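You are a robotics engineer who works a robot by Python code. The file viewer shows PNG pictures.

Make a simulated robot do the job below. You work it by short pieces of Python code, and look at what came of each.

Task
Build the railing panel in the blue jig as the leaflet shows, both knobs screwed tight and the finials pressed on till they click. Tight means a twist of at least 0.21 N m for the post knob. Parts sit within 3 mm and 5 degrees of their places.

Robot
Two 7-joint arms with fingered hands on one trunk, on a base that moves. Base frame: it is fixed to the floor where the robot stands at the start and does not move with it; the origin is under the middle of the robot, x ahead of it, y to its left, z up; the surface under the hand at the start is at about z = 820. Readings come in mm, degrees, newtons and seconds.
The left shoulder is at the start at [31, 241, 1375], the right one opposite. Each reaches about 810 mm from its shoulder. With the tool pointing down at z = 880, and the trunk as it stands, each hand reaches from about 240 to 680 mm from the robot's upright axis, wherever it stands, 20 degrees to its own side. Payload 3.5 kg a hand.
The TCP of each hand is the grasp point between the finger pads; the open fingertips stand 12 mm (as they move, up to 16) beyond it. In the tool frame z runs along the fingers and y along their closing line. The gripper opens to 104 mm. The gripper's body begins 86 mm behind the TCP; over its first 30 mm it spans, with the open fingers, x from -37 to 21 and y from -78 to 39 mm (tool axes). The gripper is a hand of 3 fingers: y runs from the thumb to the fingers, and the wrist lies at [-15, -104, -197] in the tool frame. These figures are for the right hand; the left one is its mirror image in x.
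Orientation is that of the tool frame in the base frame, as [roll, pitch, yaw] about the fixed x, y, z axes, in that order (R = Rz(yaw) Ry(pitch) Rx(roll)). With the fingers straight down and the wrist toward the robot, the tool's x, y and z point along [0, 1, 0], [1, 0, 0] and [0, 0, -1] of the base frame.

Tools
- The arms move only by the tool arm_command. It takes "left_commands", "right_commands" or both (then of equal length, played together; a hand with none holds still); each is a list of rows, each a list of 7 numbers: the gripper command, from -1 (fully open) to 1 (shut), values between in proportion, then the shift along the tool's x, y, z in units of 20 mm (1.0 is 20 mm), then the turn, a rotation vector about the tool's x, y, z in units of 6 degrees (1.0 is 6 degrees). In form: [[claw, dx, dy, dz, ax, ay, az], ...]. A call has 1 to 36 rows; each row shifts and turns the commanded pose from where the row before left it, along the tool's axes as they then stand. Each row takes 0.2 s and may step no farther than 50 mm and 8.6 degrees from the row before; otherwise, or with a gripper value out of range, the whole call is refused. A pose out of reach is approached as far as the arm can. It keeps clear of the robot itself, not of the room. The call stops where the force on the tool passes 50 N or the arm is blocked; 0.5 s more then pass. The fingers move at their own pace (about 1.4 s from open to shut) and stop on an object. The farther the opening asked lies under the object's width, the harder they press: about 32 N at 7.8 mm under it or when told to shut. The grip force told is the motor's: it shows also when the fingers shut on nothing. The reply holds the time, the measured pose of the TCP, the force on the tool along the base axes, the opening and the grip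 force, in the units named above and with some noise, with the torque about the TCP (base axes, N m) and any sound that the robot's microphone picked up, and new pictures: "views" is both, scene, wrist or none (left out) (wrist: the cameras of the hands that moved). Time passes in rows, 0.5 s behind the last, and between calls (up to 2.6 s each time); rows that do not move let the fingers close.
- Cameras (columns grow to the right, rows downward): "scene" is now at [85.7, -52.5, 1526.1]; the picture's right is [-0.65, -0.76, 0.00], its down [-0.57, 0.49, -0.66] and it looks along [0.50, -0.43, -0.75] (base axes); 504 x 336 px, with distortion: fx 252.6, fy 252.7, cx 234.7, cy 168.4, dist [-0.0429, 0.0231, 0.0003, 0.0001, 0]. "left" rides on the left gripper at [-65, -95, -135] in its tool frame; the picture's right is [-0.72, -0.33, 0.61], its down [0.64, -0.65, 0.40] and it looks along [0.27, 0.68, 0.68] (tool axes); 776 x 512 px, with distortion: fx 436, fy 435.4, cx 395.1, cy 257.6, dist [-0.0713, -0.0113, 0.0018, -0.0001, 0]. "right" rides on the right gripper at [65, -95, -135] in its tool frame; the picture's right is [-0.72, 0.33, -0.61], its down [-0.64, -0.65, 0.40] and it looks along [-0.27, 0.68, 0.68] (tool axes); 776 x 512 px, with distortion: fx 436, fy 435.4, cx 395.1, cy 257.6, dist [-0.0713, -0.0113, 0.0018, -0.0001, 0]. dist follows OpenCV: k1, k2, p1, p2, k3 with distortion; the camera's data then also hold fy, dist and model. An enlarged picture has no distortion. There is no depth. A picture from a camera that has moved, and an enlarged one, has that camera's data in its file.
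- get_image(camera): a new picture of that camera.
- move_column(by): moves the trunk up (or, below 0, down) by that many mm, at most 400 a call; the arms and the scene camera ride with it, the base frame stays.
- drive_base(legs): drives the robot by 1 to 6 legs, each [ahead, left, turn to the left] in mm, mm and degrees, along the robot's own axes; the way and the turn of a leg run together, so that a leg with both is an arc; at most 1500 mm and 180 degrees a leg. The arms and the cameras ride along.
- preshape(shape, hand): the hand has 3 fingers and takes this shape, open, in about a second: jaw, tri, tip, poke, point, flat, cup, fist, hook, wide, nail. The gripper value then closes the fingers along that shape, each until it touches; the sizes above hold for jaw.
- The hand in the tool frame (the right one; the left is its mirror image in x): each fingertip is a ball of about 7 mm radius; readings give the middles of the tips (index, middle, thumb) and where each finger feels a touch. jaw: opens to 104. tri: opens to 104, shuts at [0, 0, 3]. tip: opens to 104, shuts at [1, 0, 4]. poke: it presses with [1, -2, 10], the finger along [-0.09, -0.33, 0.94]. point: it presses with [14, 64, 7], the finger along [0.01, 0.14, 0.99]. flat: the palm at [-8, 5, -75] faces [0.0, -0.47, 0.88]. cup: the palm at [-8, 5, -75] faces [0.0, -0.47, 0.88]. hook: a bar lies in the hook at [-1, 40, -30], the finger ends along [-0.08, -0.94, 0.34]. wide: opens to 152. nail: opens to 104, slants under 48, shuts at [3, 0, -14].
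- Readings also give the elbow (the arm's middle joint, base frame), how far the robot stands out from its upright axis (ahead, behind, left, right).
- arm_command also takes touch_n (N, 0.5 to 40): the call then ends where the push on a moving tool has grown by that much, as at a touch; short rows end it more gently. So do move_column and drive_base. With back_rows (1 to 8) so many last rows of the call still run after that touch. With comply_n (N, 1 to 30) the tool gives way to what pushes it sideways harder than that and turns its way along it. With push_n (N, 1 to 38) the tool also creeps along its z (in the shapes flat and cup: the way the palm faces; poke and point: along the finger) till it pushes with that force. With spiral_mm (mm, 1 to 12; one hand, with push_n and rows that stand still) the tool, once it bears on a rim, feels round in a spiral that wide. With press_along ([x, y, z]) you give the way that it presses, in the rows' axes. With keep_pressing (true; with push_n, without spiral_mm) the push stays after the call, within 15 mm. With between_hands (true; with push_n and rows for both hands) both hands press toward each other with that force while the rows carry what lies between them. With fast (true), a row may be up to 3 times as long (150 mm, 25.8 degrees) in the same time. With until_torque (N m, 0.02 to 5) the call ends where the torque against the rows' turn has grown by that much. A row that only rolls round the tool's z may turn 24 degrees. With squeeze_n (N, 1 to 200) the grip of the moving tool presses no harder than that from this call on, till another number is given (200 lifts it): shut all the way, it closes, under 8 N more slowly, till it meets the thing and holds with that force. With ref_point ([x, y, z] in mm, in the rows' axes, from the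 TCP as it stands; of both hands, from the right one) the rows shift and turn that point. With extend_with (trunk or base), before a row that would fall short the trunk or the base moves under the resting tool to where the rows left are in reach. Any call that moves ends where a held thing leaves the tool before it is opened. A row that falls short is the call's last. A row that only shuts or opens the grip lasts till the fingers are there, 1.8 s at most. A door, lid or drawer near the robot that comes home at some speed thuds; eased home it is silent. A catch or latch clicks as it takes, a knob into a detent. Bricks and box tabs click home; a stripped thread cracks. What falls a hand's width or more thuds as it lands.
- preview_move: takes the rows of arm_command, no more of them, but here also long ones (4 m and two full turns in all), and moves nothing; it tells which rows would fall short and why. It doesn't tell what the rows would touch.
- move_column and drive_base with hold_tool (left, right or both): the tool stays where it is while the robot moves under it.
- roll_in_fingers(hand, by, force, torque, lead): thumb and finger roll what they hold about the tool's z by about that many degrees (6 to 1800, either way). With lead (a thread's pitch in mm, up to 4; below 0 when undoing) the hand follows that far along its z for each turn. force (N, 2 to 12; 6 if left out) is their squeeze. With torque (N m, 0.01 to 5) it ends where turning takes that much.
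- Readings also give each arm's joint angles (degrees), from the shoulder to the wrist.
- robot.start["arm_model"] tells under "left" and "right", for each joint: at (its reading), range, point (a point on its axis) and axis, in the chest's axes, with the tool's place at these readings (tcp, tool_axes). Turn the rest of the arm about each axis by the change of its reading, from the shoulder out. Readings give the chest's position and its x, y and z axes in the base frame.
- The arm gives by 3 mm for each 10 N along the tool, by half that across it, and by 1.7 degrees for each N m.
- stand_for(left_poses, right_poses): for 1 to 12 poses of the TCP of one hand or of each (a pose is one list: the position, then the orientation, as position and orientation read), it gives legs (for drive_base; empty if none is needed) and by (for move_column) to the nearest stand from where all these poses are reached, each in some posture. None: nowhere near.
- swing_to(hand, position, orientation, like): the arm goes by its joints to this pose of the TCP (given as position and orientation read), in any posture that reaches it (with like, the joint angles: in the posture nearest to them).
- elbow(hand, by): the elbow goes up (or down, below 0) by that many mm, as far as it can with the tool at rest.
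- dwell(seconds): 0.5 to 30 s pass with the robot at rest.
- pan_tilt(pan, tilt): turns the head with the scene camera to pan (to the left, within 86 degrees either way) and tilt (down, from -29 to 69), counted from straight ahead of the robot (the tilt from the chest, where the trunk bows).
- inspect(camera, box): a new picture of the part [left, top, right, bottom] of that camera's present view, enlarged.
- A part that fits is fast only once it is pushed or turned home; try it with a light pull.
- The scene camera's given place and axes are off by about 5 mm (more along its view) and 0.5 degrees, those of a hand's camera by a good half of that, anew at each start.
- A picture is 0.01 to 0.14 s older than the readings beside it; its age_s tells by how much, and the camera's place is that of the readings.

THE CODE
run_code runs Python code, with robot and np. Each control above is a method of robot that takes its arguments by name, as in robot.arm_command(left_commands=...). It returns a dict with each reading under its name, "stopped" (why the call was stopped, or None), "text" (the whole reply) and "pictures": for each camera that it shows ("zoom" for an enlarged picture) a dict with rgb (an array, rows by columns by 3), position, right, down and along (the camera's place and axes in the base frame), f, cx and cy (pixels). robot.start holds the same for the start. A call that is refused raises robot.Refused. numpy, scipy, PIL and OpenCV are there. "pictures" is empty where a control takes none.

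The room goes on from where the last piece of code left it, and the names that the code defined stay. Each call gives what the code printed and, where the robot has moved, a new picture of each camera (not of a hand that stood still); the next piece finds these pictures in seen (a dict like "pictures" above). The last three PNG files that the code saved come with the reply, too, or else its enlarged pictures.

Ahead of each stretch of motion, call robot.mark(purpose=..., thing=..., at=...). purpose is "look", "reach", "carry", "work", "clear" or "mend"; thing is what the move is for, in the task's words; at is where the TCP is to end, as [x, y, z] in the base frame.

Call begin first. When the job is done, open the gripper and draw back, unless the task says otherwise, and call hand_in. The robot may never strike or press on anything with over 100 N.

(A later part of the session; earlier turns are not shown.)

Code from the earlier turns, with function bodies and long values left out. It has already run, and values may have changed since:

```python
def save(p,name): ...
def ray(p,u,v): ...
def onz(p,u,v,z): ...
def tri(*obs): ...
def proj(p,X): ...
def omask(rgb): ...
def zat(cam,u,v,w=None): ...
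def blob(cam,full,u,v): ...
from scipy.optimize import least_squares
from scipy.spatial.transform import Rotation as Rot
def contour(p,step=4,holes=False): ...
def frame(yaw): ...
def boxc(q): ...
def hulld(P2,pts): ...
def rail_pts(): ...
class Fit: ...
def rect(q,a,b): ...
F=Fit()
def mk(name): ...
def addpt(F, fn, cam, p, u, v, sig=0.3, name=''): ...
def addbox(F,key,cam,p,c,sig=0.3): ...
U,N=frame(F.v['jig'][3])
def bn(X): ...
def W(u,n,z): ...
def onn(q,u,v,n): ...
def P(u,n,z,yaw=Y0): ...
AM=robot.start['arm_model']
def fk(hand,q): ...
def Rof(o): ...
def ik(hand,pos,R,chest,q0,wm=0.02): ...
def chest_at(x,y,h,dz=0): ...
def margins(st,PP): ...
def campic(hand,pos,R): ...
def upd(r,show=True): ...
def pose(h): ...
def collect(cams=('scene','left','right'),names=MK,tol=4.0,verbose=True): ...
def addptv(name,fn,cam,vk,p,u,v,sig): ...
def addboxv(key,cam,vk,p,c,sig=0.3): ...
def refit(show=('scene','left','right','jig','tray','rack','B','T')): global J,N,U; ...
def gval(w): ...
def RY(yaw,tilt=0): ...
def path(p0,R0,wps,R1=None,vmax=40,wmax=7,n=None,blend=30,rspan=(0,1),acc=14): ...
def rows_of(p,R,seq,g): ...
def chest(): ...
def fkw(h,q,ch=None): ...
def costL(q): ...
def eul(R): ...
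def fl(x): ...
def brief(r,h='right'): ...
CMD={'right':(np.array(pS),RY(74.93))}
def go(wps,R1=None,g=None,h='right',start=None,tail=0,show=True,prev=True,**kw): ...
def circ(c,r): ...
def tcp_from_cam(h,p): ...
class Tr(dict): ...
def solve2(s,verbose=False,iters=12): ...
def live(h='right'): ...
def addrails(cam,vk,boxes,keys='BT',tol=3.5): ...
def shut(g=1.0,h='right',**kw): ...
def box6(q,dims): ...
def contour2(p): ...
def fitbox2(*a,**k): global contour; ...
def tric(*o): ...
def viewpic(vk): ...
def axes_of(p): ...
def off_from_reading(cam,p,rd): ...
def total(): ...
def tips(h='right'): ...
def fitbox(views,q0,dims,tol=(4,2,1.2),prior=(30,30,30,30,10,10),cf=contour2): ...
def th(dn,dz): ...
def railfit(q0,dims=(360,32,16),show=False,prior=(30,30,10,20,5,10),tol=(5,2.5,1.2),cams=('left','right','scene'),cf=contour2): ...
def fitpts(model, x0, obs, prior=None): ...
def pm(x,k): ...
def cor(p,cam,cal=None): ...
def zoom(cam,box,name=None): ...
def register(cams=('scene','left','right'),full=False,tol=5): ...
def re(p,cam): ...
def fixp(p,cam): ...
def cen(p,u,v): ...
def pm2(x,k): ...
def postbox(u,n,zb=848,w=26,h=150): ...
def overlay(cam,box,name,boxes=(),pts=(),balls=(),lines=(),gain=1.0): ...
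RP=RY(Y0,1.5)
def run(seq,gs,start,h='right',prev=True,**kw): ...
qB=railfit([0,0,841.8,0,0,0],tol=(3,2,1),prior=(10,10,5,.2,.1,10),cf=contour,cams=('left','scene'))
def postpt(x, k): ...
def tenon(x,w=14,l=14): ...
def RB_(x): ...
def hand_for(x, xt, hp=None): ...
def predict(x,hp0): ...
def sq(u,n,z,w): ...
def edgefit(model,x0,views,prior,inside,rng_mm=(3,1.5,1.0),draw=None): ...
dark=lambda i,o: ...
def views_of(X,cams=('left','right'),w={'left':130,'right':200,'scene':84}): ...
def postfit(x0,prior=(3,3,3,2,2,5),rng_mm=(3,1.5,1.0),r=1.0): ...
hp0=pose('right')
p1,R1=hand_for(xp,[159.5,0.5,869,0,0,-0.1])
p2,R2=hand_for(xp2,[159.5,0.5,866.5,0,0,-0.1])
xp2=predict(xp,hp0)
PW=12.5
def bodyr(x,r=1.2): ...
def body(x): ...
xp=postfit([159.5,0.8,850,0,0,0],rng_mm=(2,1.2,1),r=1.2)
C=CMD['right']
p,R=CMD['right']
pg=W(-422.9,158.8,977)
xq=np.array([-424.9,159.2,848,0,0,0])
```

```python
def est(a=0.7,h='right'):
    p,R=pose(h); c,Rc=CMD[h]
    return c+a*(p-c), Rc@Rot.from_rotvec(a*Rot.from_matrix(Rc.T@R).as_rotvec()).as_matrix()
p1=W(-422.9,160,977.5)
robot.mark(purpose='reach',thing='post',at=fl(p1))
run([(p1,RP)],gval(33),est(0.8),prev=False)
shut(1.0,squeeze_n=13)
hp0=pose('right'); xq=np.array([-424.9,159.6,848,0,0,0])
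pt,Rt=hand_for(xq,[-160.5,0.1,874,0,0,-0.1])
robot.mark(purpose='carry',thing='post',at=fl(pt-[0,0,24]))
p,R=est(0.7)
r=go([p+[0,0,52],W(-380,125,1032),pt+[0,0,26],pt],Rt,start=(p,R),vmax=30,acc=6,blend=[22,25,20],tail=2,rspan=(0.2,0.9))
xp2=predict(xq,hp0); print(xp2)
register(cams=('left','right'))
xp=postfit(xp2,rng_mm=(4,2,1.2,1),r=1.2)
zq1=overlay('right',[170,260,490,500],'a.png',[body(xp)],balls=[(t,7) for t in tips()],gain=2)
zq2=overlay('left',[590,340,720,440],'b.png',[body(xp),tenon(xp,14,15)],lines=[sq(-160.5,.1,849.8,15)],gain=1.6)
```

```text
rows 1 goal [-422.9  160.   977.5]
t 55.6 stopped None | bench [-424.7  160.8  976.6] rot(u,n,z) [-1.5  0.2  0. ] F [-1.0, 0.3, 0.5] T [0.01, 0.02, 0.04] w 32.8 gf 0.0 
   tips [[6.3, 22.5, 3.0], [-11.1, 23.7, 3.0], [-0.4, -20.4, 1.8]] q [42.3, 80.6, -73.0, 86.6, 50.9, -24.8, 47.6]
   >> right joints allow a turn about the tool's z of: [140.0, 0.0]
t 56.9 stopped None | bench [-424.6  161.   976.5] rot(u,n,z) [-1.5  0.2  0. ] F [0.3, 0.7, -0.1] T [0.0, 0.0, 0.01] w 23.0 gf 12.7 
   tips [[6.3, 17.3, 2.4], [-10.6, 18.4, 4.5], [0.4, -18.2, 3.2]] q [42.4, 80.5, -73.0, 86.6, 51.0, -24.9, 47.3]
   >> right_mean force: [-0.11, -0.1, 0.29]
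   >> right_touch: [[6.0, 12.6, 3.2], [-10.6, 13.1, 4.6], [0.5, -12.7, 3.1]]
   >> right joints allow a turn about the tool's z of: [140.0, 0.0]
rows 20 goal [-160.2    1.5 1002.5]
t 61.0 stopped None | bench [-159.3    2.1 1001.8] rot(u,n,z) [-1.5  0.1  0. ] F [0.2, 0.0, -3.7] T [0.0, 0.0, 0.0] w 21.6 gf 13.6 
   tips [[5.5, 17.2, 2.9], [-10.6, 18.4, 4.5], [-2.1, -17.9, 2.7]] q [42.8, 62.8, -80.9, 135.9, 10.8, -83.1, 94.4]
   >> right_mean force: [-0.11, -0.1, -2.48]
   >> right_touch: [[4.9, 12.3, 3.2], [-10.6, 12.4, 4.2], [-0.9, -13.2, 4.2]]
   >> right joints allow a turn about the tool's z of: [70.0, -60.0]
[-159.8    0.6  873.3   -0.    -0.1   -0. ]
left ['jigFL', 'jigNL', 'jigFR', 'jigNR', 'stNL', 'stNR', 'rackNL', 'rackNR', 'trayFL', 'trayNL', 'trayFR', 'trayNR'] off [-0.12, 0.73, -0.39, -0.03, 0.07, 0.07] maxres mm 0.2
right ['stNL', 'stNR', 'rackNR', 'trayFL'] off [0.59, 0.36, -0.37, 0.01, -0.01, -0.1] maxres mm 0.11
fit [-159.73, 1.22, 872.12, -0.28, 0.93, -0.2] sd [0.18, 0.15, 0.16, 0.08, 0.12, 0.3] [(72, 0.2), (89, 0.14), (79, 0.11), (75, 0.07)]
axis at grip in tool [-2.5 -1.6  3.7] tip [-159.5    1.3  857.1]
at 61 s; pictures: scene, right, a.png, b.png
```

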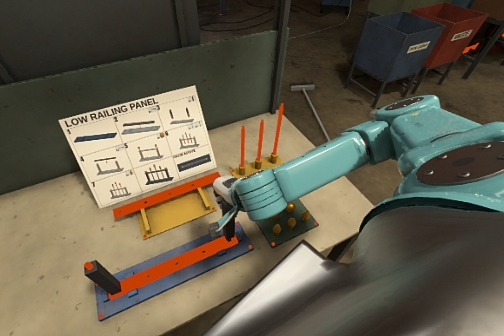

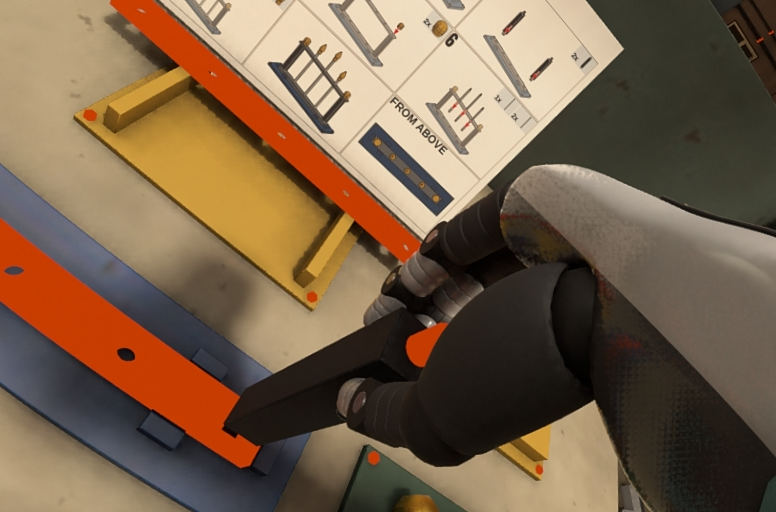

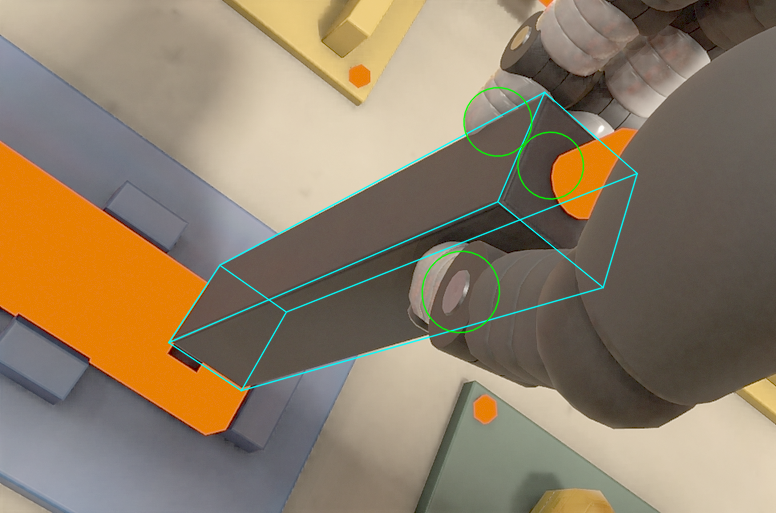

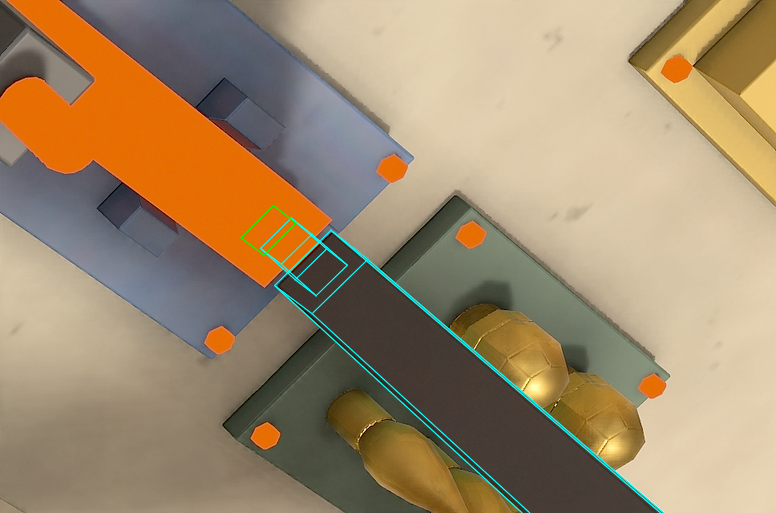

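```python
hp0=pose('right'); p2,R2=hand_for(xp,[-160.3,0.4,869,0,0.2,-0.1])
robot.mark(purpose='work',thing='post',at=fl(p2-[0,0,19.5]))
r=go([p2,p2-[0,0,24]],R2,start=est(0.8),vmax=4,acc=3,blend=2,rspan=(0,.2),touch_n=10)
xp2=predict(xp,hp0); print(xp2)
register(cams=('left','right'))
xp3=postfit([-160.4,0.2,850,0,0,0],rng_mm=(3,2,1.2,1),r=1.2)
zq1=overlay('right',[190,370,300,460],'a.png',[body(xp3),box6(qB,(360,32,16))],gain=2)
zq2=overlay('left',[590,340,720,440],'b.png',[body(xp3)],gain=1.6)
```

```text
rows 9 goal [-158.2    1.9  974.7]
t 62.7 stopped stopped in row 6 (right hand): the force on the tool changed by as much as was asked; the commanded pose now lies on the row's line, as far along as the tool got | bench [-158.8    2.4  992.6] rot(u,n,z) [-1.2 -0.7  0.1] F [0.6, -0.3, -2.4] T [-0.01, 0.05, -0.02] w 21.4 gf 12.9 
   tips [[6.4, 16.9, 3.2], [-10.6, 18.4, 4.5], [-1.1, -17.9, 2.9]] q [42.0, 61.3, -81.1, 134.3, 10.0, -83.4, 94.0]
   >> right_touch: [[5.3, 13.2, 2.9], [-10.8, 12.8, 4.4], [-0.2, -12.1, 2.7]]
   >> right joints allow a turn about the tool's z of: [70.0, -60.0]
   >> stopped in row 6 (right hand): the force on the tool changed by as much as was asked; the commanded pose now lies on the row's line, as far along as the tool got
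[-161.1    0.8  862.9    0.     0.1   -0.1]
left ['jigFL', 'jigNL', 'jigFR', 'jigNR', 'stNL', 'stNR', 'rackNL', 'rackNR', 'trayFL', 'trayNL', 'trayFR', 'trayNR'] off [-0.05, 0.65, -0.37, -0.04, 0.07, 0.06] maxres mm 0.23
right ['stNL', 'stNR', 'rackNR', 'trayFL'] off [0.18, -0.32, -0.7, 0.05, -0.03, 0.01] maxres mm 0.09
fit [-158.24, -1.74, 851.84, 1.16, 0.71, -0.61] sd [0.2, 0.14, 0.48, 0.08, 0.12, 0.29] [(52, 0.11), (83, 0.13), (56, 0.08), (80, 0.05)]
axis at grip in tool [-0.9 -1.9 14.8] tip [-158.1   -2.   836.8]
at 63 s; pictures: scene, right, a.png, b.png
```

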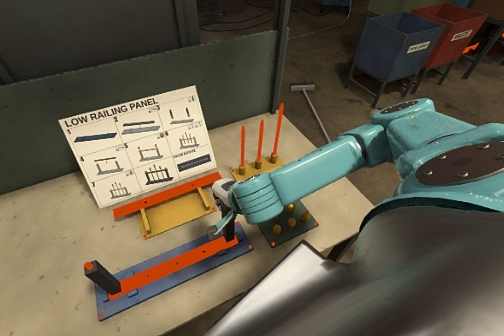

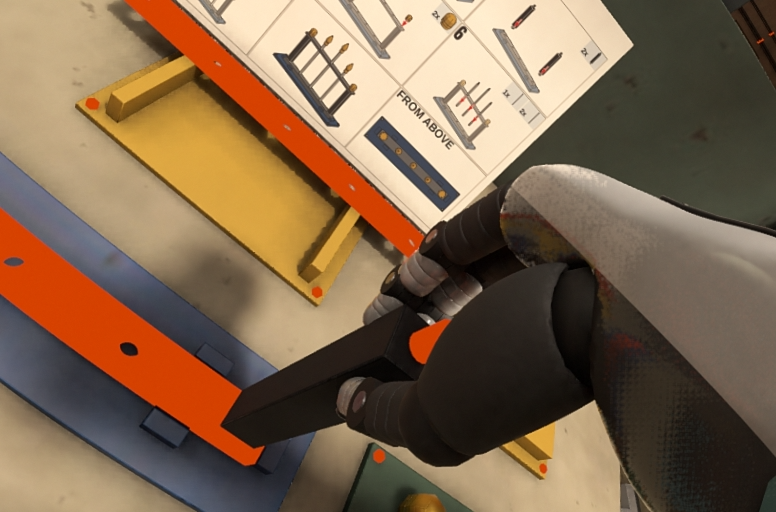

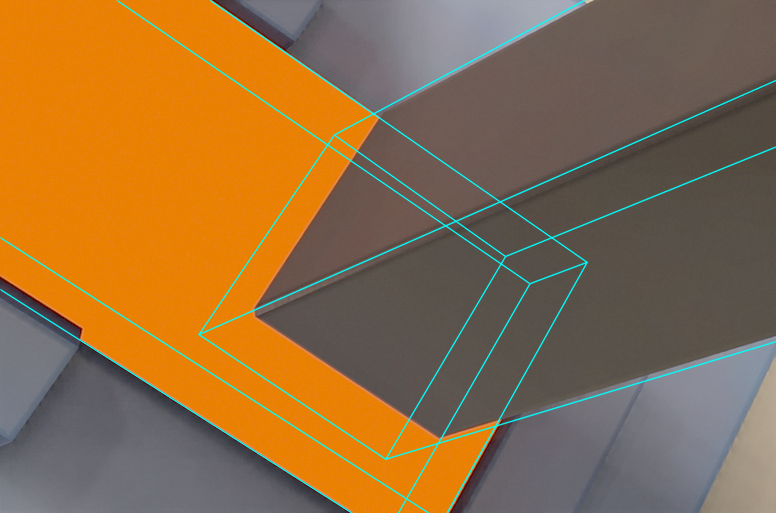

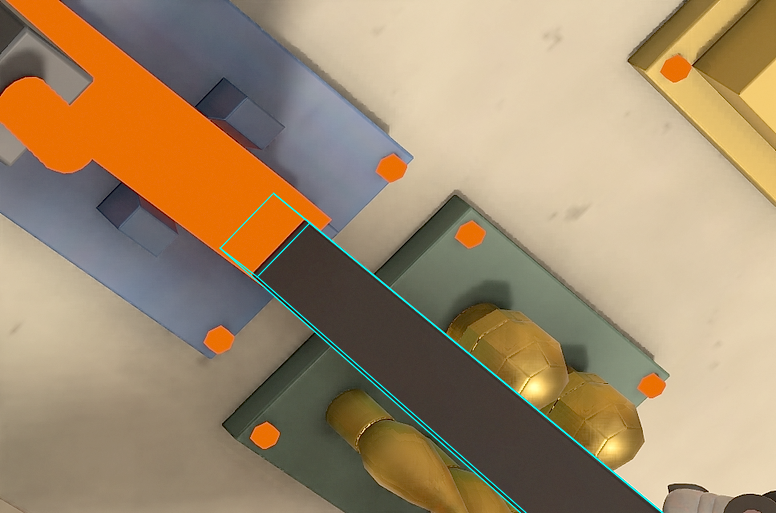

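```python
xp3=postfit(xp2,rng_mm=(3,2,1.2,1),r=1.2)
zq1=overlay('right',[190,370,300,460],'a.png',[body(xp3),tenon(xp3,14,15)],lines=[sq(-160.5,.1,849.8,15)],gain=2)
zq2=overlay('left',[600,360,690,420],'b.png',[body(xp3)],gain=1.6)
xs=postfit([159.5,0.6,850,0,0,0],rng_mm=(2,1.2,1),r=1.2)
zq3=overlay('scene',[205,205,265,255],'c.png',[body(xp3)],lines=[sq(-160.5,.1,849.8,15)],gain=1.6)
```

```text
fit [-158.65, -1.31, 865.21, 1.09, 0.58, -0.49] sd [0.14, 0.11, 0.2, 0.06, 0.1, 0.27] [(66, 0.08), (89, 0.13), (86, 0.1), (74, 0.05)]
axis at grip in tool [-1.2 -1.3  1.4] tip [-158.5   -1.6  850.2]
fit [159.18, 0.8, 850.33, 0.03, -0.48, -0.43] sd [1.4, 0.13, 1.87, 0.06, 0.52, 0.47] [(110, 0.02), (114, 0.04)]
axis at grip in tool [319.2  -1.2  12.4] tip [159.1   0.8 835.3]
at 63 s; pictures: a.png, b.png, c.png
```

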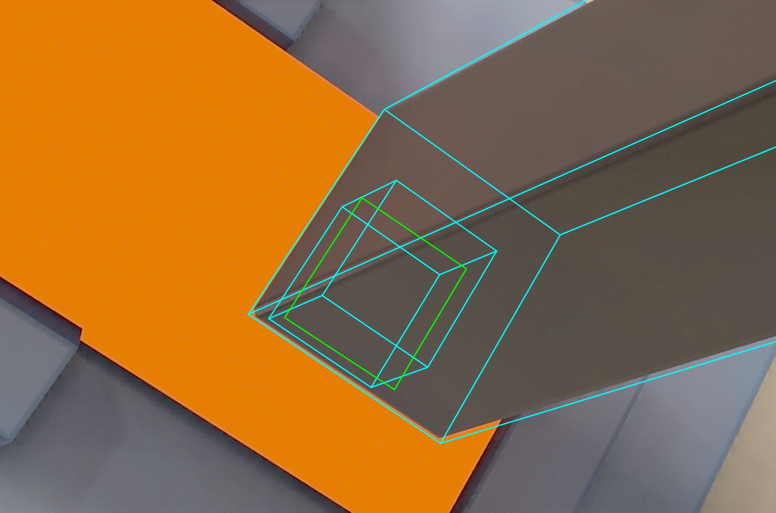

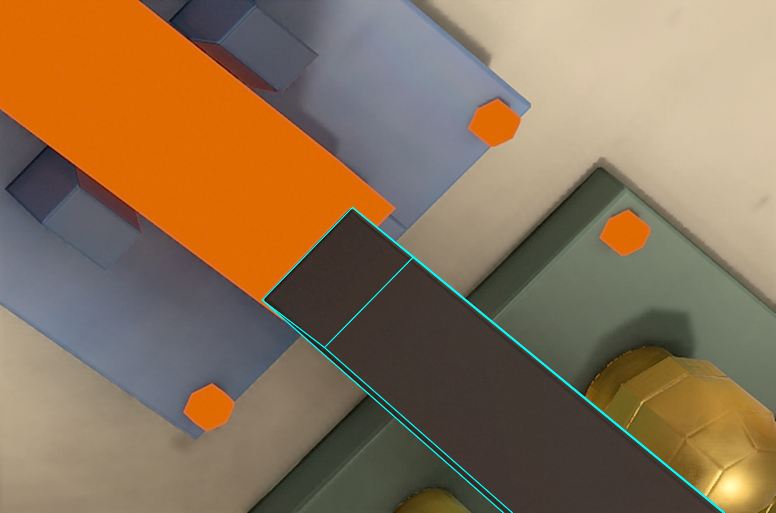

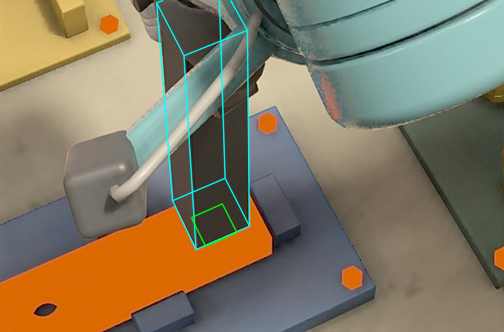

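```python
hp0=pose('right'); p2,R2=hand_for(xp3,[-160.4,0.2,866.3,0.3,0.3,-0.1])
robot.mark(purpose='work',thing='post',at=fl(p2-[0,0,16.5]))
seq=[(hp0[0]*0.5+p2*0.5+[0,0,.7],R2),(p2,R2)]+[(p2-[0,0,d],R2) for d in (1.5,3.5,6,10,14,18,21)]
r=run(seq,1.0,hp0,prev=False,touch_n=9)
xp2=predict(xp3,hp0); print(xp2)
register(cams=('left','right'))
xp4=postfit(xp2,rng_mm=(4,2,1.2,1),r=1.2)
zq1=overlay('right',[190,370,300,460],'a.png',[body(xp4),box6(qB,(360,32,16))],gain=2)
zq2=overlay('left',[590,340,720,440],'b.png',[body(xp4)],gain=1.6)
```

```text
rows 9 goal [-159.9    2.1  972.7]
t 64.9 stopped None | bench [-159.1    1.9  978.2] rot(u,n,z) [-2.1 -0.9  0.7] F [-1.0, -0.1, 6.6] T [0.02, -0.02, 0.02] w 21.8 gf 12.5 
   tips [[6.4, 16.9, 3.2], [-10.6, 18.4, 4.5], [-0.1, -17.6, 3.4]] q [40.0, 60.5, -82.0, 131.9, 6.3, -81.4, 94.6]
   >> right_touch: [[5.7, 13.0, 2.8], [-11.7, 13.0, 3.6], [-0.2, -11.7, 2.8]]
   >> right joints allow a turn about the tool's z of: [80.0, -60.0]
[-159.4    0.3  850.8    0.2    0.4    0.1]
left ['jigFL', 'jigNL', 'jigFR', 'jigNR', 'stNL', 'stNR', 'rackNL', 'rackNR', 'trayFL', 'trayNL', 'trayFR', 'trayNR'] off [-0.16, 0.79, -0.49, -0.03, 0.07, 0.07] maxres mm 0.22
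right ['stNL', 'stNR', 'rackNR', 'trayFL'] off [-0.17, -0.02, 0.36, 0.06, -0.08, -0.02] maxres mm 0.08
fit [-160.32, -0.21, 850.57, 0.52, -0.1, -0.89] sd [0.15, 0.1, 0.23, 0.07, 0.1, 0.3] [(76, 0.11), (92, 0.19), (93, 0.11), (68, 0.09)]
axis at grip in tool [-1.  -1.1  1.6] tip [-160.3   -0.3  835.6]
at 65 s; pictures: scene, right, a.png, b.png
```

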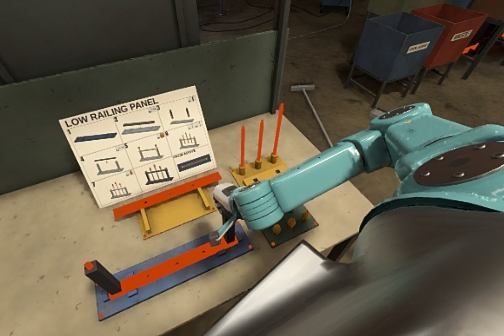

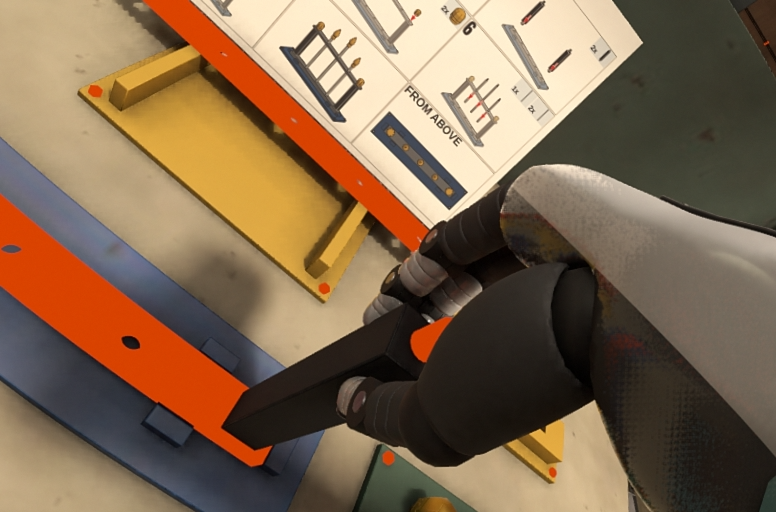

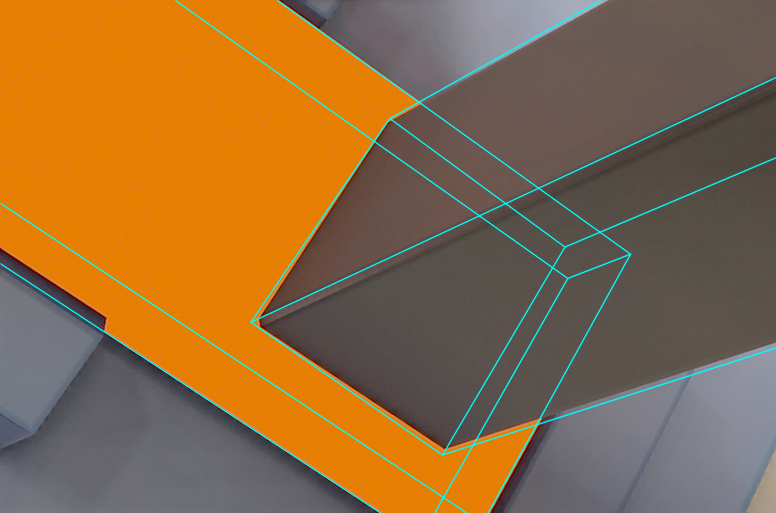

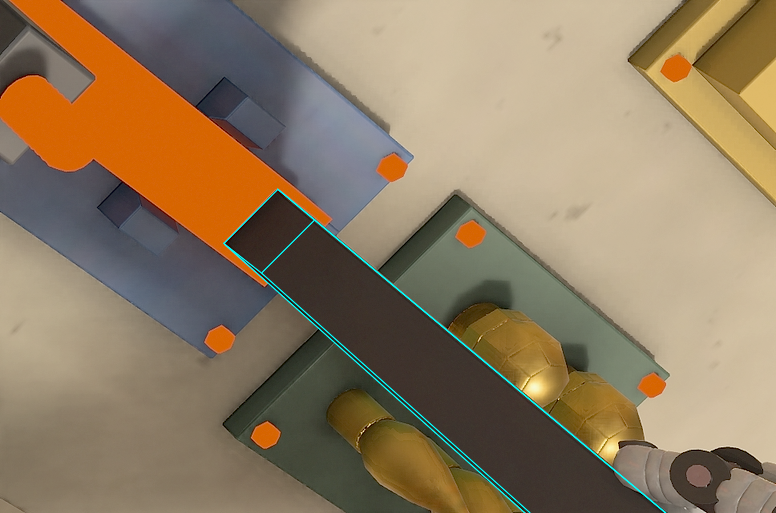

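```python
def segd(a,b,p):
    t=np.clip((p-a)@(b-a)/((b-a)@(b-a)),0,1); return np.linalg.norm(a+t*(b-a)-p),t
Tc=np.array(F.v['T'][:3]); print(bn(Tc))
for q0 in ([37.4,23.9,-63,74,7.1,-60.6,72.7],[50,25,-80,60,20,-50,70],[70,30,-100,60,40,-50,70]):
    rgR=np.array(AM['right']['range']); cp,cR=chest(); pt_=cR.T@(Tc-cp); Rt_=cR.T@RP
    s=least_squares(lambda q:np.r_[fk('right',q)[0]-pt_,Rot.from_matrix(fk('right',q)[1]@Rt_.T).as_rotvec()*300,(q[2]-q0[2])*0.05],q0)
    p,R,pts=fkw('right',s.x); print(s.x,round(s.cost,2),[bn(x) for x in pts[3:]],[np.round(segd(pts[i],pts[i+1],W(-160,0,1018)),2) for i in (3,4,5)])
print(robot.preview_move(right_commands=rows_of(*pose('right'),path(*pose('right'),[W(-160,0,1045),Tc+[0,0,120],Tc],RP),-1))['text'])
```

```text
[-50.  228.1 859.8]
[ 46.8  14.4 -63.   45.6  12.7 -45.1  64.3] 0.0 [array([-222.1,  -80.8, 1172.2]), array([-185.9,  -10.1, 1122.7]), array([ -65.1,  118.7, 1054.3]), array([ -65.1,  152.8, 1011.2])] [array([108.4,   1. ]), array([89.4,  0.3]), array([156.2,   0. ])]
[ 52.9  16.4 -80.   45.6  21.3 -43.1  73.4] 0.0 [array([-225.8,  -65.3, 1191. ]), array([-189.2,    3.7, 1139.5]), array([ -65.1,  118.7, 1054.3]), array([ -65.1,  152.8, 1011.2])] [array([125.,   1.]), array([102.5,   0.4]), array([156.2,   0. ])]
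[  60.4   16.4 -100.    45.6   31.1  -39.7   83.9] 0.0 [array([-221.5,  -49.3, 1214.5]), array([-185.4,   17.9, 1160.3]), array([ -65.1,  118.7, 1054.3]), array([ -65.1,  152.8, 1011.2])] [array([145.7,   1. ]), array([117.4,   0.5]), array([156.2,   0. ])]
every row is in reach
right fingertips at the last pose, as now bent (base frame): [[658.0, -272.0, 853.0], [654.0, -289.0, 852.0], [623.0, -269.0, 852.0]]
at 65 s; pictures: scene
```

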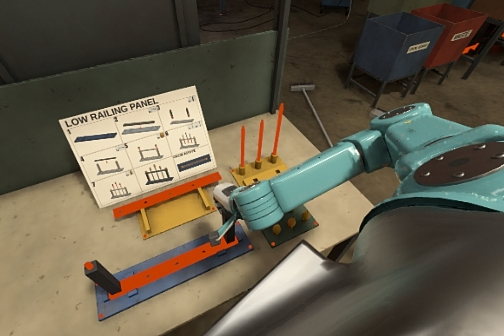

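```python
p,R=CMD['right']
robot.mark(purpose='clear',thing='post',at=fl(p+[0,0,70]))
r=run([(p+[0,0,4],R),(p+[0,0,6],R)],gval(42),(p,R),prev=False)
p,R=CMD['right']; pg=W(-50,228.3,858.6)
robot.mark(purpose='reach',thing='top rail',at=fl(pg))
r=go([p+[0,0,72],W(-125,95,1040),pg+[0,0,55],pg],RP,g=gval(46),start=(p,R),vmax=38,acc=9,blend=[22,50,30],tail=2)
register()
qT=np.array([-50,228.1,855.8,0,0,0]); TD=(360,32,8)
qT=railfit(qT,TD,tol=(3,2,1),prior=(3,3,2,.1,.05,1),cf=contour)
zq1=overlay('right',[270,240,490,470],'a.png',[box6(qT,TD)],balls=[(t,7) for t in tips()],gain=1.3)
zq2=overlay('left',[660,180,776,290],'b.png',[box6(qT,TD)],balls=[(t,7) for t in tips()],gain=1.3)
```

```text
rows 2 goal [-159.9    2.1  978.7]
t 65.7 stopped None | bench [-160.3    1.1  981.1] rot(u,n,z) [-1.9 -1.1  0.5] F [0.5, -0.1, 0.4] T [-0.03, -0.02, -0.01] w 28.6 gf 0.1 
   tips [[5.7, 21.5, 3.6], [-10.8, 20.7, 4.6], [-0.1, -21.8, 2.7]] q [40.1, 60.7, -81.8, 132.5, 6.8, -81.9, 94.4]
   >> right joints allow a turn about the tool's z of: [40.0, -60.0]
rows 17 goal [-50.  228.3 858.6]
t 69.4 stopped None | bench [-50.2 228.3 860.9] rot(u,n,z) [-1.7  0.   0. ] F [-0.3, -0.7, 0.1] T [-0.01, -0.02, -0.01] w 46.2 gf 0.1 
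   tips [[6.4, 29.5, 3.8], [-10.7, 29.9, 3.2], [-0.1, -31.0, 3.4]] q [51.5, 16.4, -76.9, 46.2, 19.1, -43.8, 72.2]
   >> right_mean force: [-0.16, -0.17, -0.25]
   >> right joints allow a turn about the tool's z of: [30.0, -30.0]
scene ['jigNL', 'stNL', 'stNR', 'rackNL', 'trayNL'] off [-0.01, 0.01, -0.01, 0.01, 0.0, 0.0] maxres mm 0.08
left ['jigFL', 'jigNL', 'jigFR', 'jigNR', 'stNL', 'stNR', 'rackNL', 'rackNR', 'trayFL', 'trayNL', 'trayFR', 'trayNR'] off [-0.12, 0.82, -0.45, -0.03, 0.06, 0.06] maxres mm 0.21
right no markers
box [-49.94, 228.76, 856.15, -0.01, -0.01, -0.11] [(69, 150, 0.65), (79, 165, 0.92), (224, 224, 0.04), (252, 252, 0.1), (133, 314, 0.18), (35, 69, 0.57), (103, 142, 0.88)]
centre in tool [0.3 0.3 4.8]
at 69 s; pictures: scene, right, a.png, b.png
```

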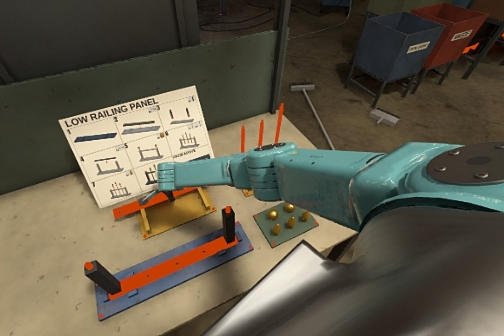

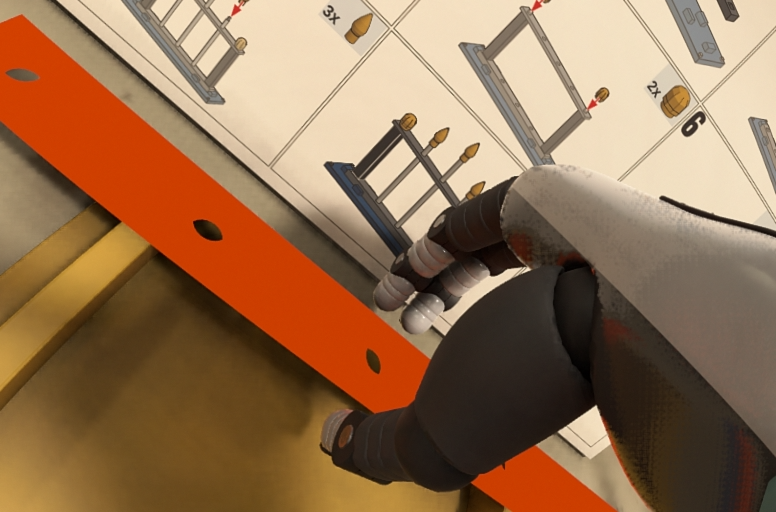

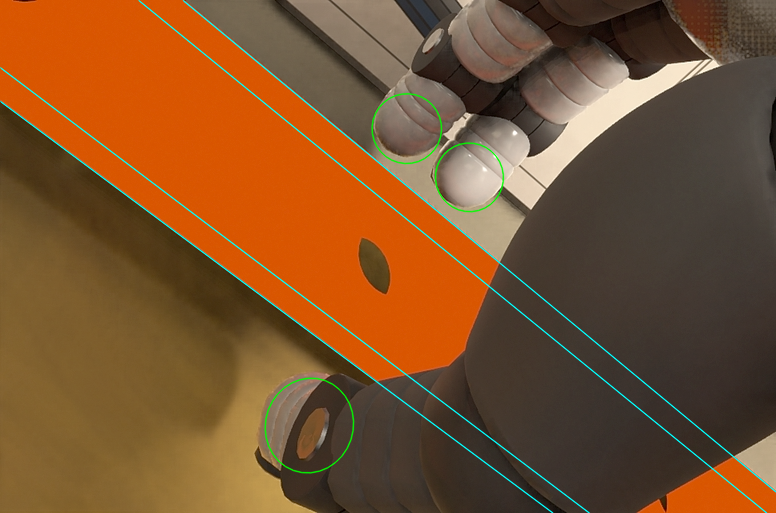

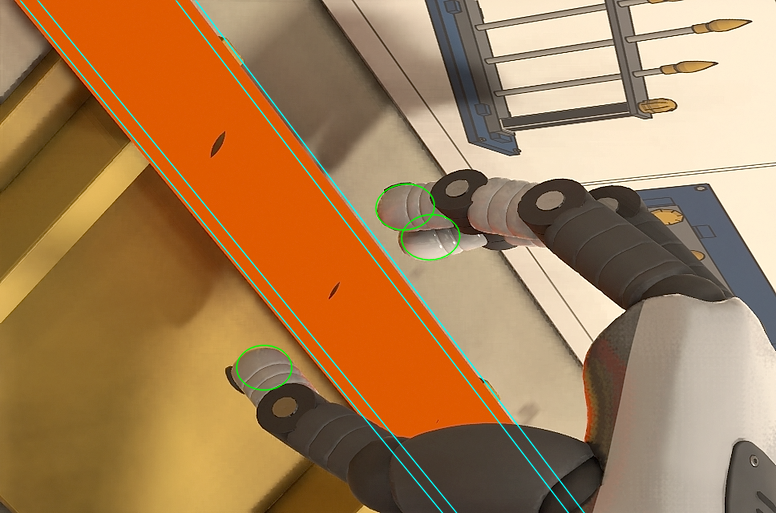

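```python
p,R=pose('right'); p1=p-[0,0,2.4]+N*0.5
robot.mark(purpose='reach',thing='top rail',at=fl(p1))
run([(p1,R)],gval(41),(p,R),prev=False)
shut(1.0,squeeze_n=20)
p,R=pose('right'); print('rail centre in tool',R.T@(W(*qT[:3])-p))
robot.mark(purpose='carry',thing='top rail',at=fl(W(0,0,1008)))
r=go([p+[0,0,16]],start=(p,R),vmax=5,acc=2.5,tail=3)
qT1=railfit(qT+[0,0,11,0,1.5,0],TD,tol=(6,3,2,1),prior=(3,3,5,10,3,3),cf=contour)
zq1=overlay('right',[270,240,490,470],'a.png',[box6(qT1,TD)],balls=[(t,7) for t in tips()],gain=1.3)
zq2=overlay('left',[630,130,776,310],'b.png',[box6(qT1,TD)],balls=[(t,7) for t in tips()],gain=1.3)
```

```text
rows 1 goal [-50.2 228.8 858.5]
t 70.1 stopped None | bench [-49.8 227.8 857.4] rot(u,n,z) [-1.7 -0.1  0. ] F [0.4, 0.1, 0.0] T [0.0, -0.01, -0.01] w 42.3 gf 0.1 
   tips [[6.3, 27.6, 4.1], [-11.5, 27.6, 4.1], [0.1, -27.3, 3.1]] q [51.5, 15.7, -76.9, 44.8, 19.0, -43.1, 72.1]
   >> right joints allow a turn about the tool's z of: [30.0, -30.0]
t 71.6 stopped None | bench [-49.8 228.2 857.4] rot(u,n,z) [-1.6 -0.2  0.1] F [0.9, -0.6, 0.1] T [-0.01, -0.05, 0.07] w 27.4 gf 20.0 
   tips [[5.3, 20.9, 3.7], [-11.3, 21.4, 3.3], [0.1, -19.8, 1.9]] q [51.5, 15.7, -76.9, 44.8, 19.0, -43.0, 72.1]
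   >> right_mean force: [0.8, -0.15, 0.02]
   >> right_touch: [[6.6, 16.9, 4.0], [-10.7, 16.3, 4.1], [0.3, -15.7, 3.2]]
   >> right joints allow a turn about the tool's z of: [30.0, -30.0]
rail centre in tool [-0.2  0.5  1.3]
rows 9 goal [-49.8 228.2 873.4]
t 73.5 stopped None | bench [-50.5 229.2 873.3] rot(u,n,z) [-1.7 -0.1  0. ] F [-0.5, -1.1, -7.0] T [0.02, 0.03, -0.01] w 26.2 gf 19.7 
   tips [[5.3, 20.9, 3.7], [-11.3, 21.4, 3.3], [-0.3, -21.0, 3.5]] q [52.0, 18.4, -76.2, 50.7, 19.4, -46.8, 71.9]
   >> right_mean force: [-0.15, 0.48, -6.6]
   >> right_touch: [[6.1, 16.0, 4.0], [-10.6, 15.9, 3.5], [-0.1, -16.5, 2.2]]
   >> right joints allow a turn about the tool's z of: [30.0, -30.0]
box [-49.8, 229.14, 869.21, -1.19, 3.31, -0.97] [(73, 196, 0.46), (161, 161, 0.37), (220, 220, 0.1), (241, 241, 0.12), (115, 302, 0.22), (48, 95, 0.18), (113, 146, 0.39)]
centre in tool [ 0.7 -0.2  4.1]
at 74 s; pictures: scene, right, a.png, b.png
```

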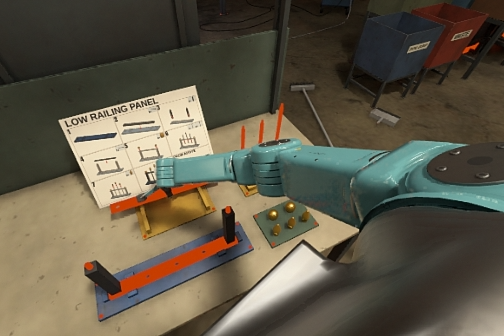

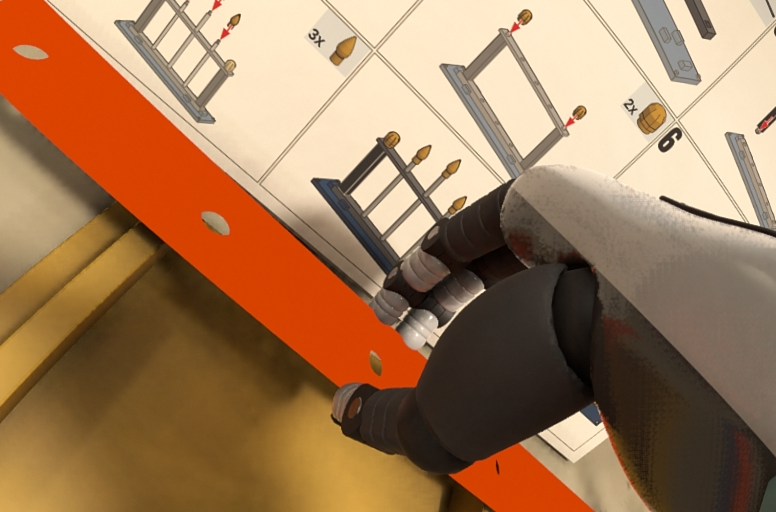

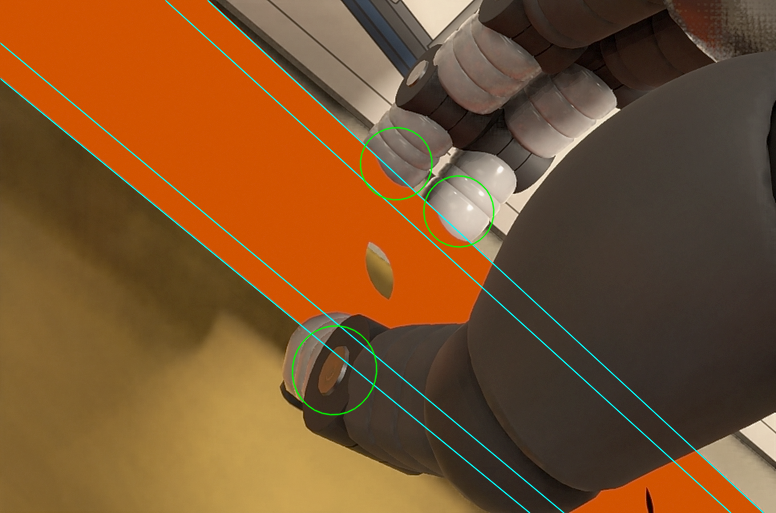

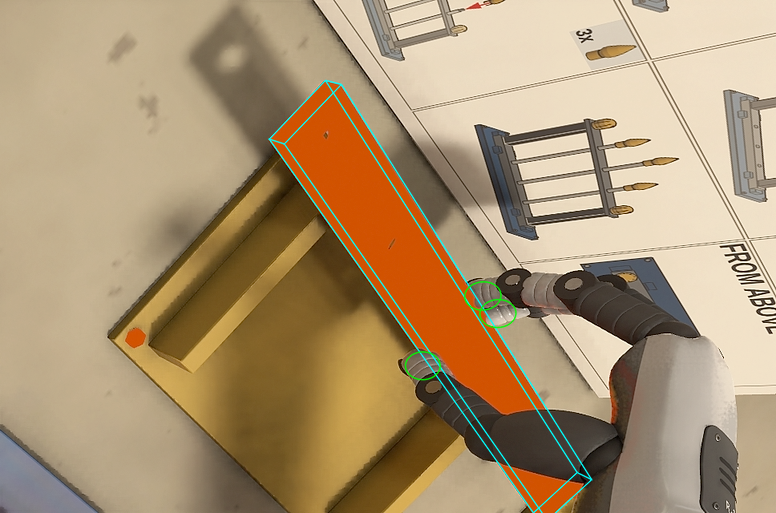

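```python
register(cams=('left','scene'))
def bodyrs(x): return bodyr(x,1.2)
XP={}
for nm,x0 in (('L',[159.4,0.6,850,0,0,0]),('R',[-160.4,0,850,0,0,0])):
    vw=views_of([postpt(x0,(0,0,20)),postpt(x0,(0,0,115))],cams=('left','scene'))
    XP[nm]=edgefit(bodyrs,x0,vw,(.5,.5,.2,1,1,1),dark,(2.5,1.5,1)); print(nm,'stud top',bn(postpt(XP[nm],(0,0,168))))
def studl(x): return [circ(postpt(x,(0,0,150)),6),circ(postpt(x,(0,0,166)),6),circ(postpt(x,(0,0,168)),4)]
overlay('scene',[70,250,130,290],'a.png',[body(XP['L'])],lines=studl(XP['L']),gain=1.5)
overlay('scene',[200,198,260,248],'b.png',[body(XP['R'])],lines=studl(XP['R']),gain=1.5)
overlay('left',[560,330,776,480],'c.png',[body(XP['L']),body(XP['R'])],lines=studl(XP['L'])+studl(XP['R']),gain=1.5);
```

```text
left ['jigFL', 'jigNL', 'jigFR', 'jigNR', 'stNL', 'stNR', 'rackNL', 'rackNR', 'trayFL', 'trayNL', 'trayFR', 'trayNR'] off [-0.22, 0.59, -0.34, -0.11, 0.05, -0.0] maxres mm 0.17
scene ['jigNL', 'stNL', 'stNR', 'rackNL', 'trayNL'] off [-0.03, 0.06, 0.03, 0.0, 0.0, 0.01] maxres mm 0.07
fit [159.34, 0.77, 850.12, -0.03, 0.06, -0.34] sd [0.13, 0.08, 0.15, 0.05, 0.08, 0.19] [(111, 0.01), (120, 0.03), (59, 0.2), (59, 0.21)]
L stud top [ 159.2    0.7 1018.1]
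fit [-160.72, -0.04, 850.05, -0.04, -0.1, 0.32] sd [0.15, 0.09, 0.14, 0.05, 0.08, 0.22] [(93, 0.07), (108, 0.03), (44, 0.11), (47, 0.12)]
R stud top [-160.4   -0.1 1018.1]
at 74 s; pictures: a.png, b.png, c.png
```

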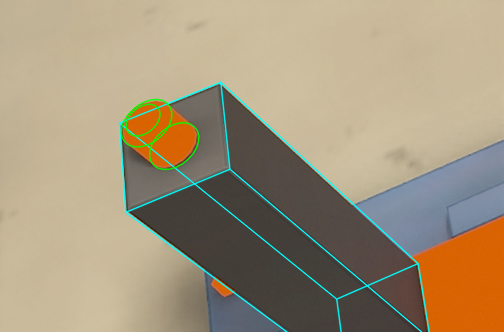

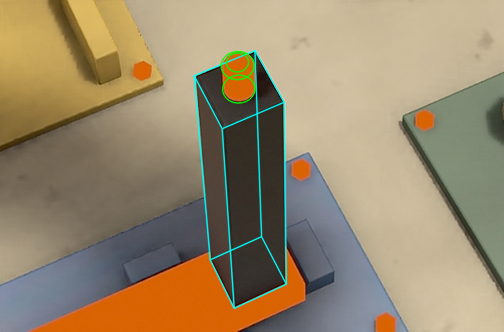

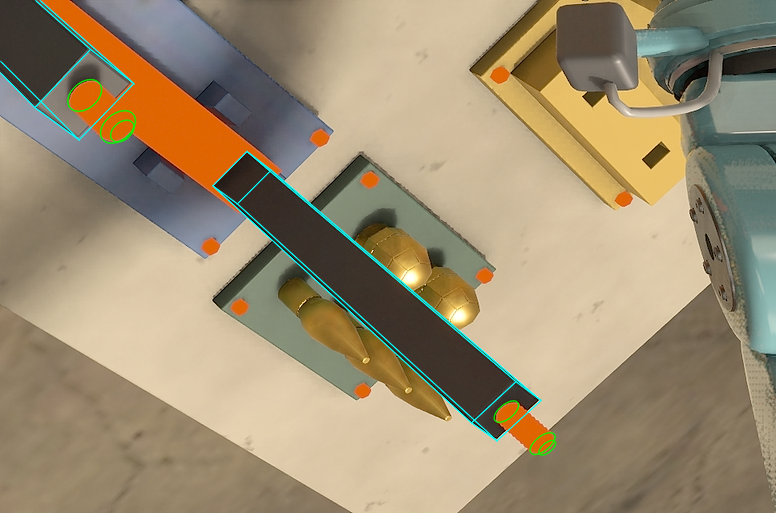

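```python
hp0=pose('right'); pt,Rt=hand_for(qT1,[-0.6,0.3,1040,-0.5,-1.8,-0.14])
robot.mark(purpose='carry',thing='top rail',at=fl(pt-[0,0,35]))
p,R=hp0
r=go([p+[0,0,50],W(-20,110,1052),pt+[0,0,8],pt],Rt,start=hp0,vmax=24,acc=4,blend=[40,60,10],tail=3,rspan=(0.1,0.7))
qp=predict(qT1,hp0); print(qp)
register(cams=('left','right'))
qT2=railfit(qp,TD,tol=(7,4,2,1),prior=(3,3,3,10,3,3),cf=contour,cams=('left','right'))
def holes(q,us=(160,-160),r=6.5): return [[W(*q[:3])+RB_(q)@np.array([r*np.cos(t),u+r*np.sin(t),dz]) for t in np.linspace(0,2*np.pi,25)] for u in us for dz in(-4,4)]
def hc(q,u): return bn(W(*q[:3])+RB_(q)@np.array([0,u,-4]))
print('holes',hc(qT2,160),hc(qT2,-160))
zq1=overlay('right',[0,0,620,512],'a.png',[box6(qT2,TD)],lines=holes(qT2,(160,80,0,-80))+studl(XP['L'])+studl(XP['R']),gain=1.3)
zq2=overlay('left',[560,330,776,500],'b.png',[box6(qT2,TD)],lines=holes(qT2)+studl(XP['L'])+studl(XP['R']),gain=1.3)
```

```text
rows 23 goal [  -0.9    0.5 1044.1]
t 78.2 stopped None | bench [   0.8    1.4 1045.2] rot(u,n,z) [-0.6 -5.   0.8] F [-0.5, 0.5, -7.2] T [-0.02, -0.01, -0.01] w 26.2 gf 20.1 
   tips [[5.3, 20.9, 3.7], [-11.3, 21.4, 3.3], [1.1, -21.2, 2.9]] q [54.7, 25.7, -80.7, 121.6, 19.5, -110.6, 92.3]
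   >> right_mean force: [-0.04, -0.01, -6.53]
   >> right_touch: [[6.7, 16.4, 3.7], [-10.6, 16.3, 4.2], [0.8, -15.6, 3.3]]
   >> right joints allow a turn about the tool's z of: [70.0, -260.0]
[   1.1    1.2 1041.1   -0.2   -1.6   -0.2]
left ['jigFL', 'jigNL', 'jigFR', 'stNL', 'stNR', 'rackFL', 'rackNL', 'rackNR', 'trayFL', 'trayNL', 'trayFR'] off [-0.21, 0.57, -0.26, -0.11, 0.05, 0.01] maxres mm 0.21
right ['jigFR'] off [-0.15, 0.55, -0.25, -0.07, -0.01, 0.01] maxres mm 0.05
box [1.08, -0.52, 1041.52, 1.6, -0.91, -1.1] [(228, 258, 0.17), (126, 335, 0.12), (196, 243, 0.08), (238, 238, 0.03), (110, 393, 0.21)]
centre in tool [ 0.7 -1.9  3.6]
holes [ 161.     2.4 1035. ] [-158.9   -3.7 1040. ]
at 78 s; pictures: scene, right, a.png, b.png
```

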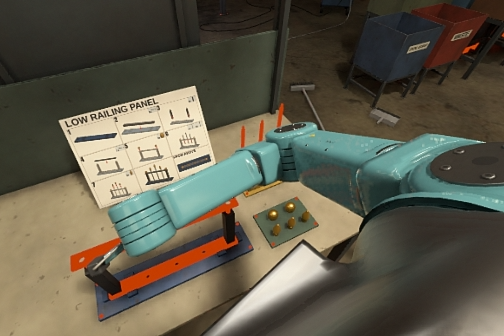

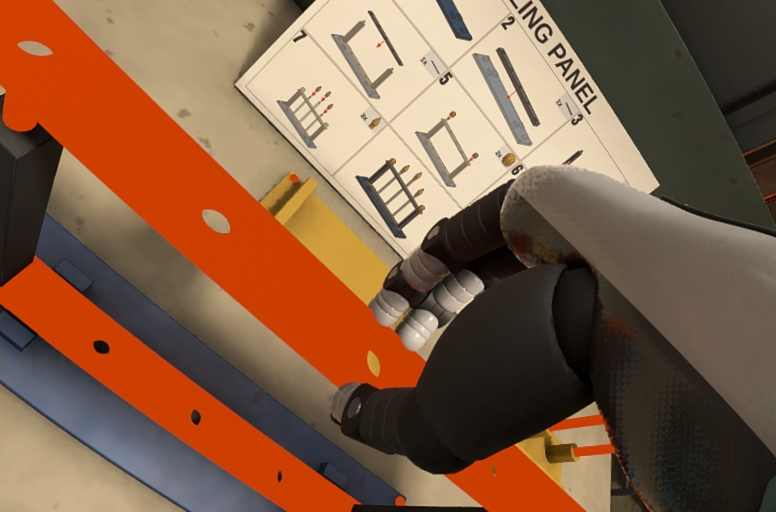

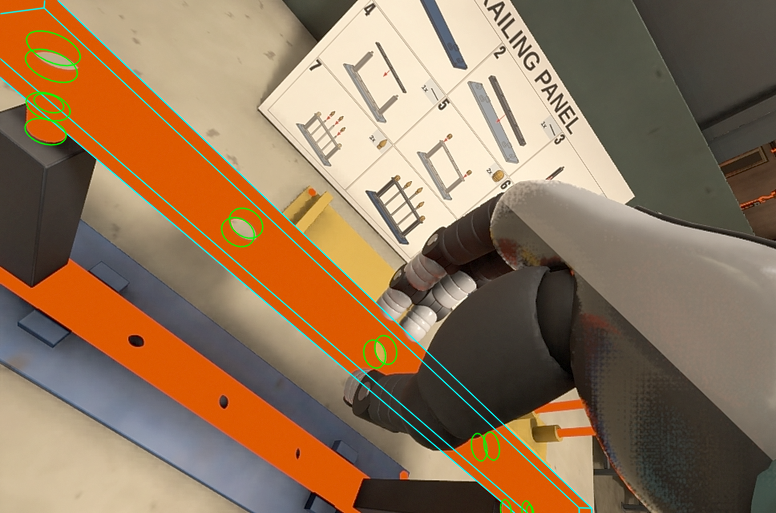

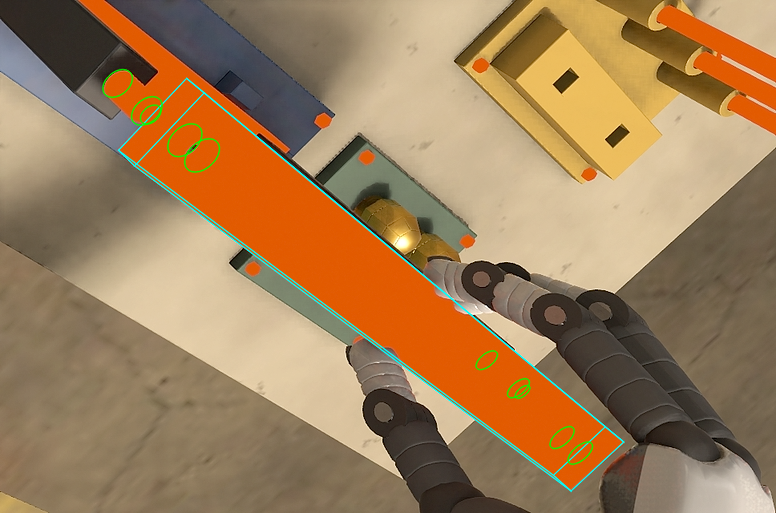

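```python
def railstate(qp,show=True):
    register(cams=('left',))
    q=railfit(qp,TD,tol=(5,3,2,1),prior=(3,3,3,10,3,3),cf=contour,cams=('left','right'))
    print('holes',hc(q,160),hc(q,-160))
    if show:
        overlay('right',[0,0,260,200],'a.png',[box6(q,TD)],lines=holes(q,(160,))+studl(XP['L']),gain=1.3)
        overlay('left',[560,330,776,500],'b.png',[box6(q,TD)],lines=holes(q)+studl(XP['L'])+studl(XP['R']),gain=1.3)
    return q
hp0=pose('right'); pt,Rt=hand_for(qT2,[-0.6,0.3,1030,1.0,-1.8,-0.14])
r=go([pt],Rt,start=est(0.8),vmax=3.5,acc=2,tail=3,rspan=(0,0.7))
qp=predict(qT2,hp0); print(qp); qT3=railstate(qp)
```

```text
rows 8 goal [  -0.8    2.2 1033.7]
t 79.9 stopped None | bench [  -1.5    1.3 1032.4] rot(u,n,z) [-1.4 -5.9  1.7] F [-0.8, -0.3, -6.7] T [0.02, 0.03, 0.02] w 26.3 gf 19.7 
   tips [[5.3, 20.9, 3.7], [-11.3, 21.4, 3.3], [0.2, -21.0, 2.6]] q [54.0, 26.0, -82.4, 120.6, 17.5, -109.0, 91.6]
   >> right_mean force: [0.0, -0.02, -6.6]
   >> right_touch: [[5.9, 16.1, 4.2], [-11.2, 16.3, 3.8], [-0.3, -16.4, 3.5]]
   >> right joints allow a turn about the tool's z of: [10.0, -260.0]
[  -1.3   -0.5 1028.7    0.9   -1.8   -0.3]
left ['jigFL', 'jigNL', 'jigFR', 'stNL', 'stNR', 'rackFL', 'rackNL', 'rackNR', 'trayFL', 'trayNL'] off [-0.22, 0.63, -0.33, -0.11, 0.04, 0.01] maxres mm 0.21
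box [-2.43, 0.69, 1028.38, -0.17, -2.83, 0.97] [(174, 236, 0.18), (148, 338, 0.3), (242, 242, 0.05), (241, 241, 0.03), (116, 412, 0.2)]
centre in tool [-0.5 -0.8  4.1]
holes [ 157.2   -2.  1016.5] [-162.4    3.4 1032.3]
at 80 s; pictures: scene, right, a.png, b.png
```

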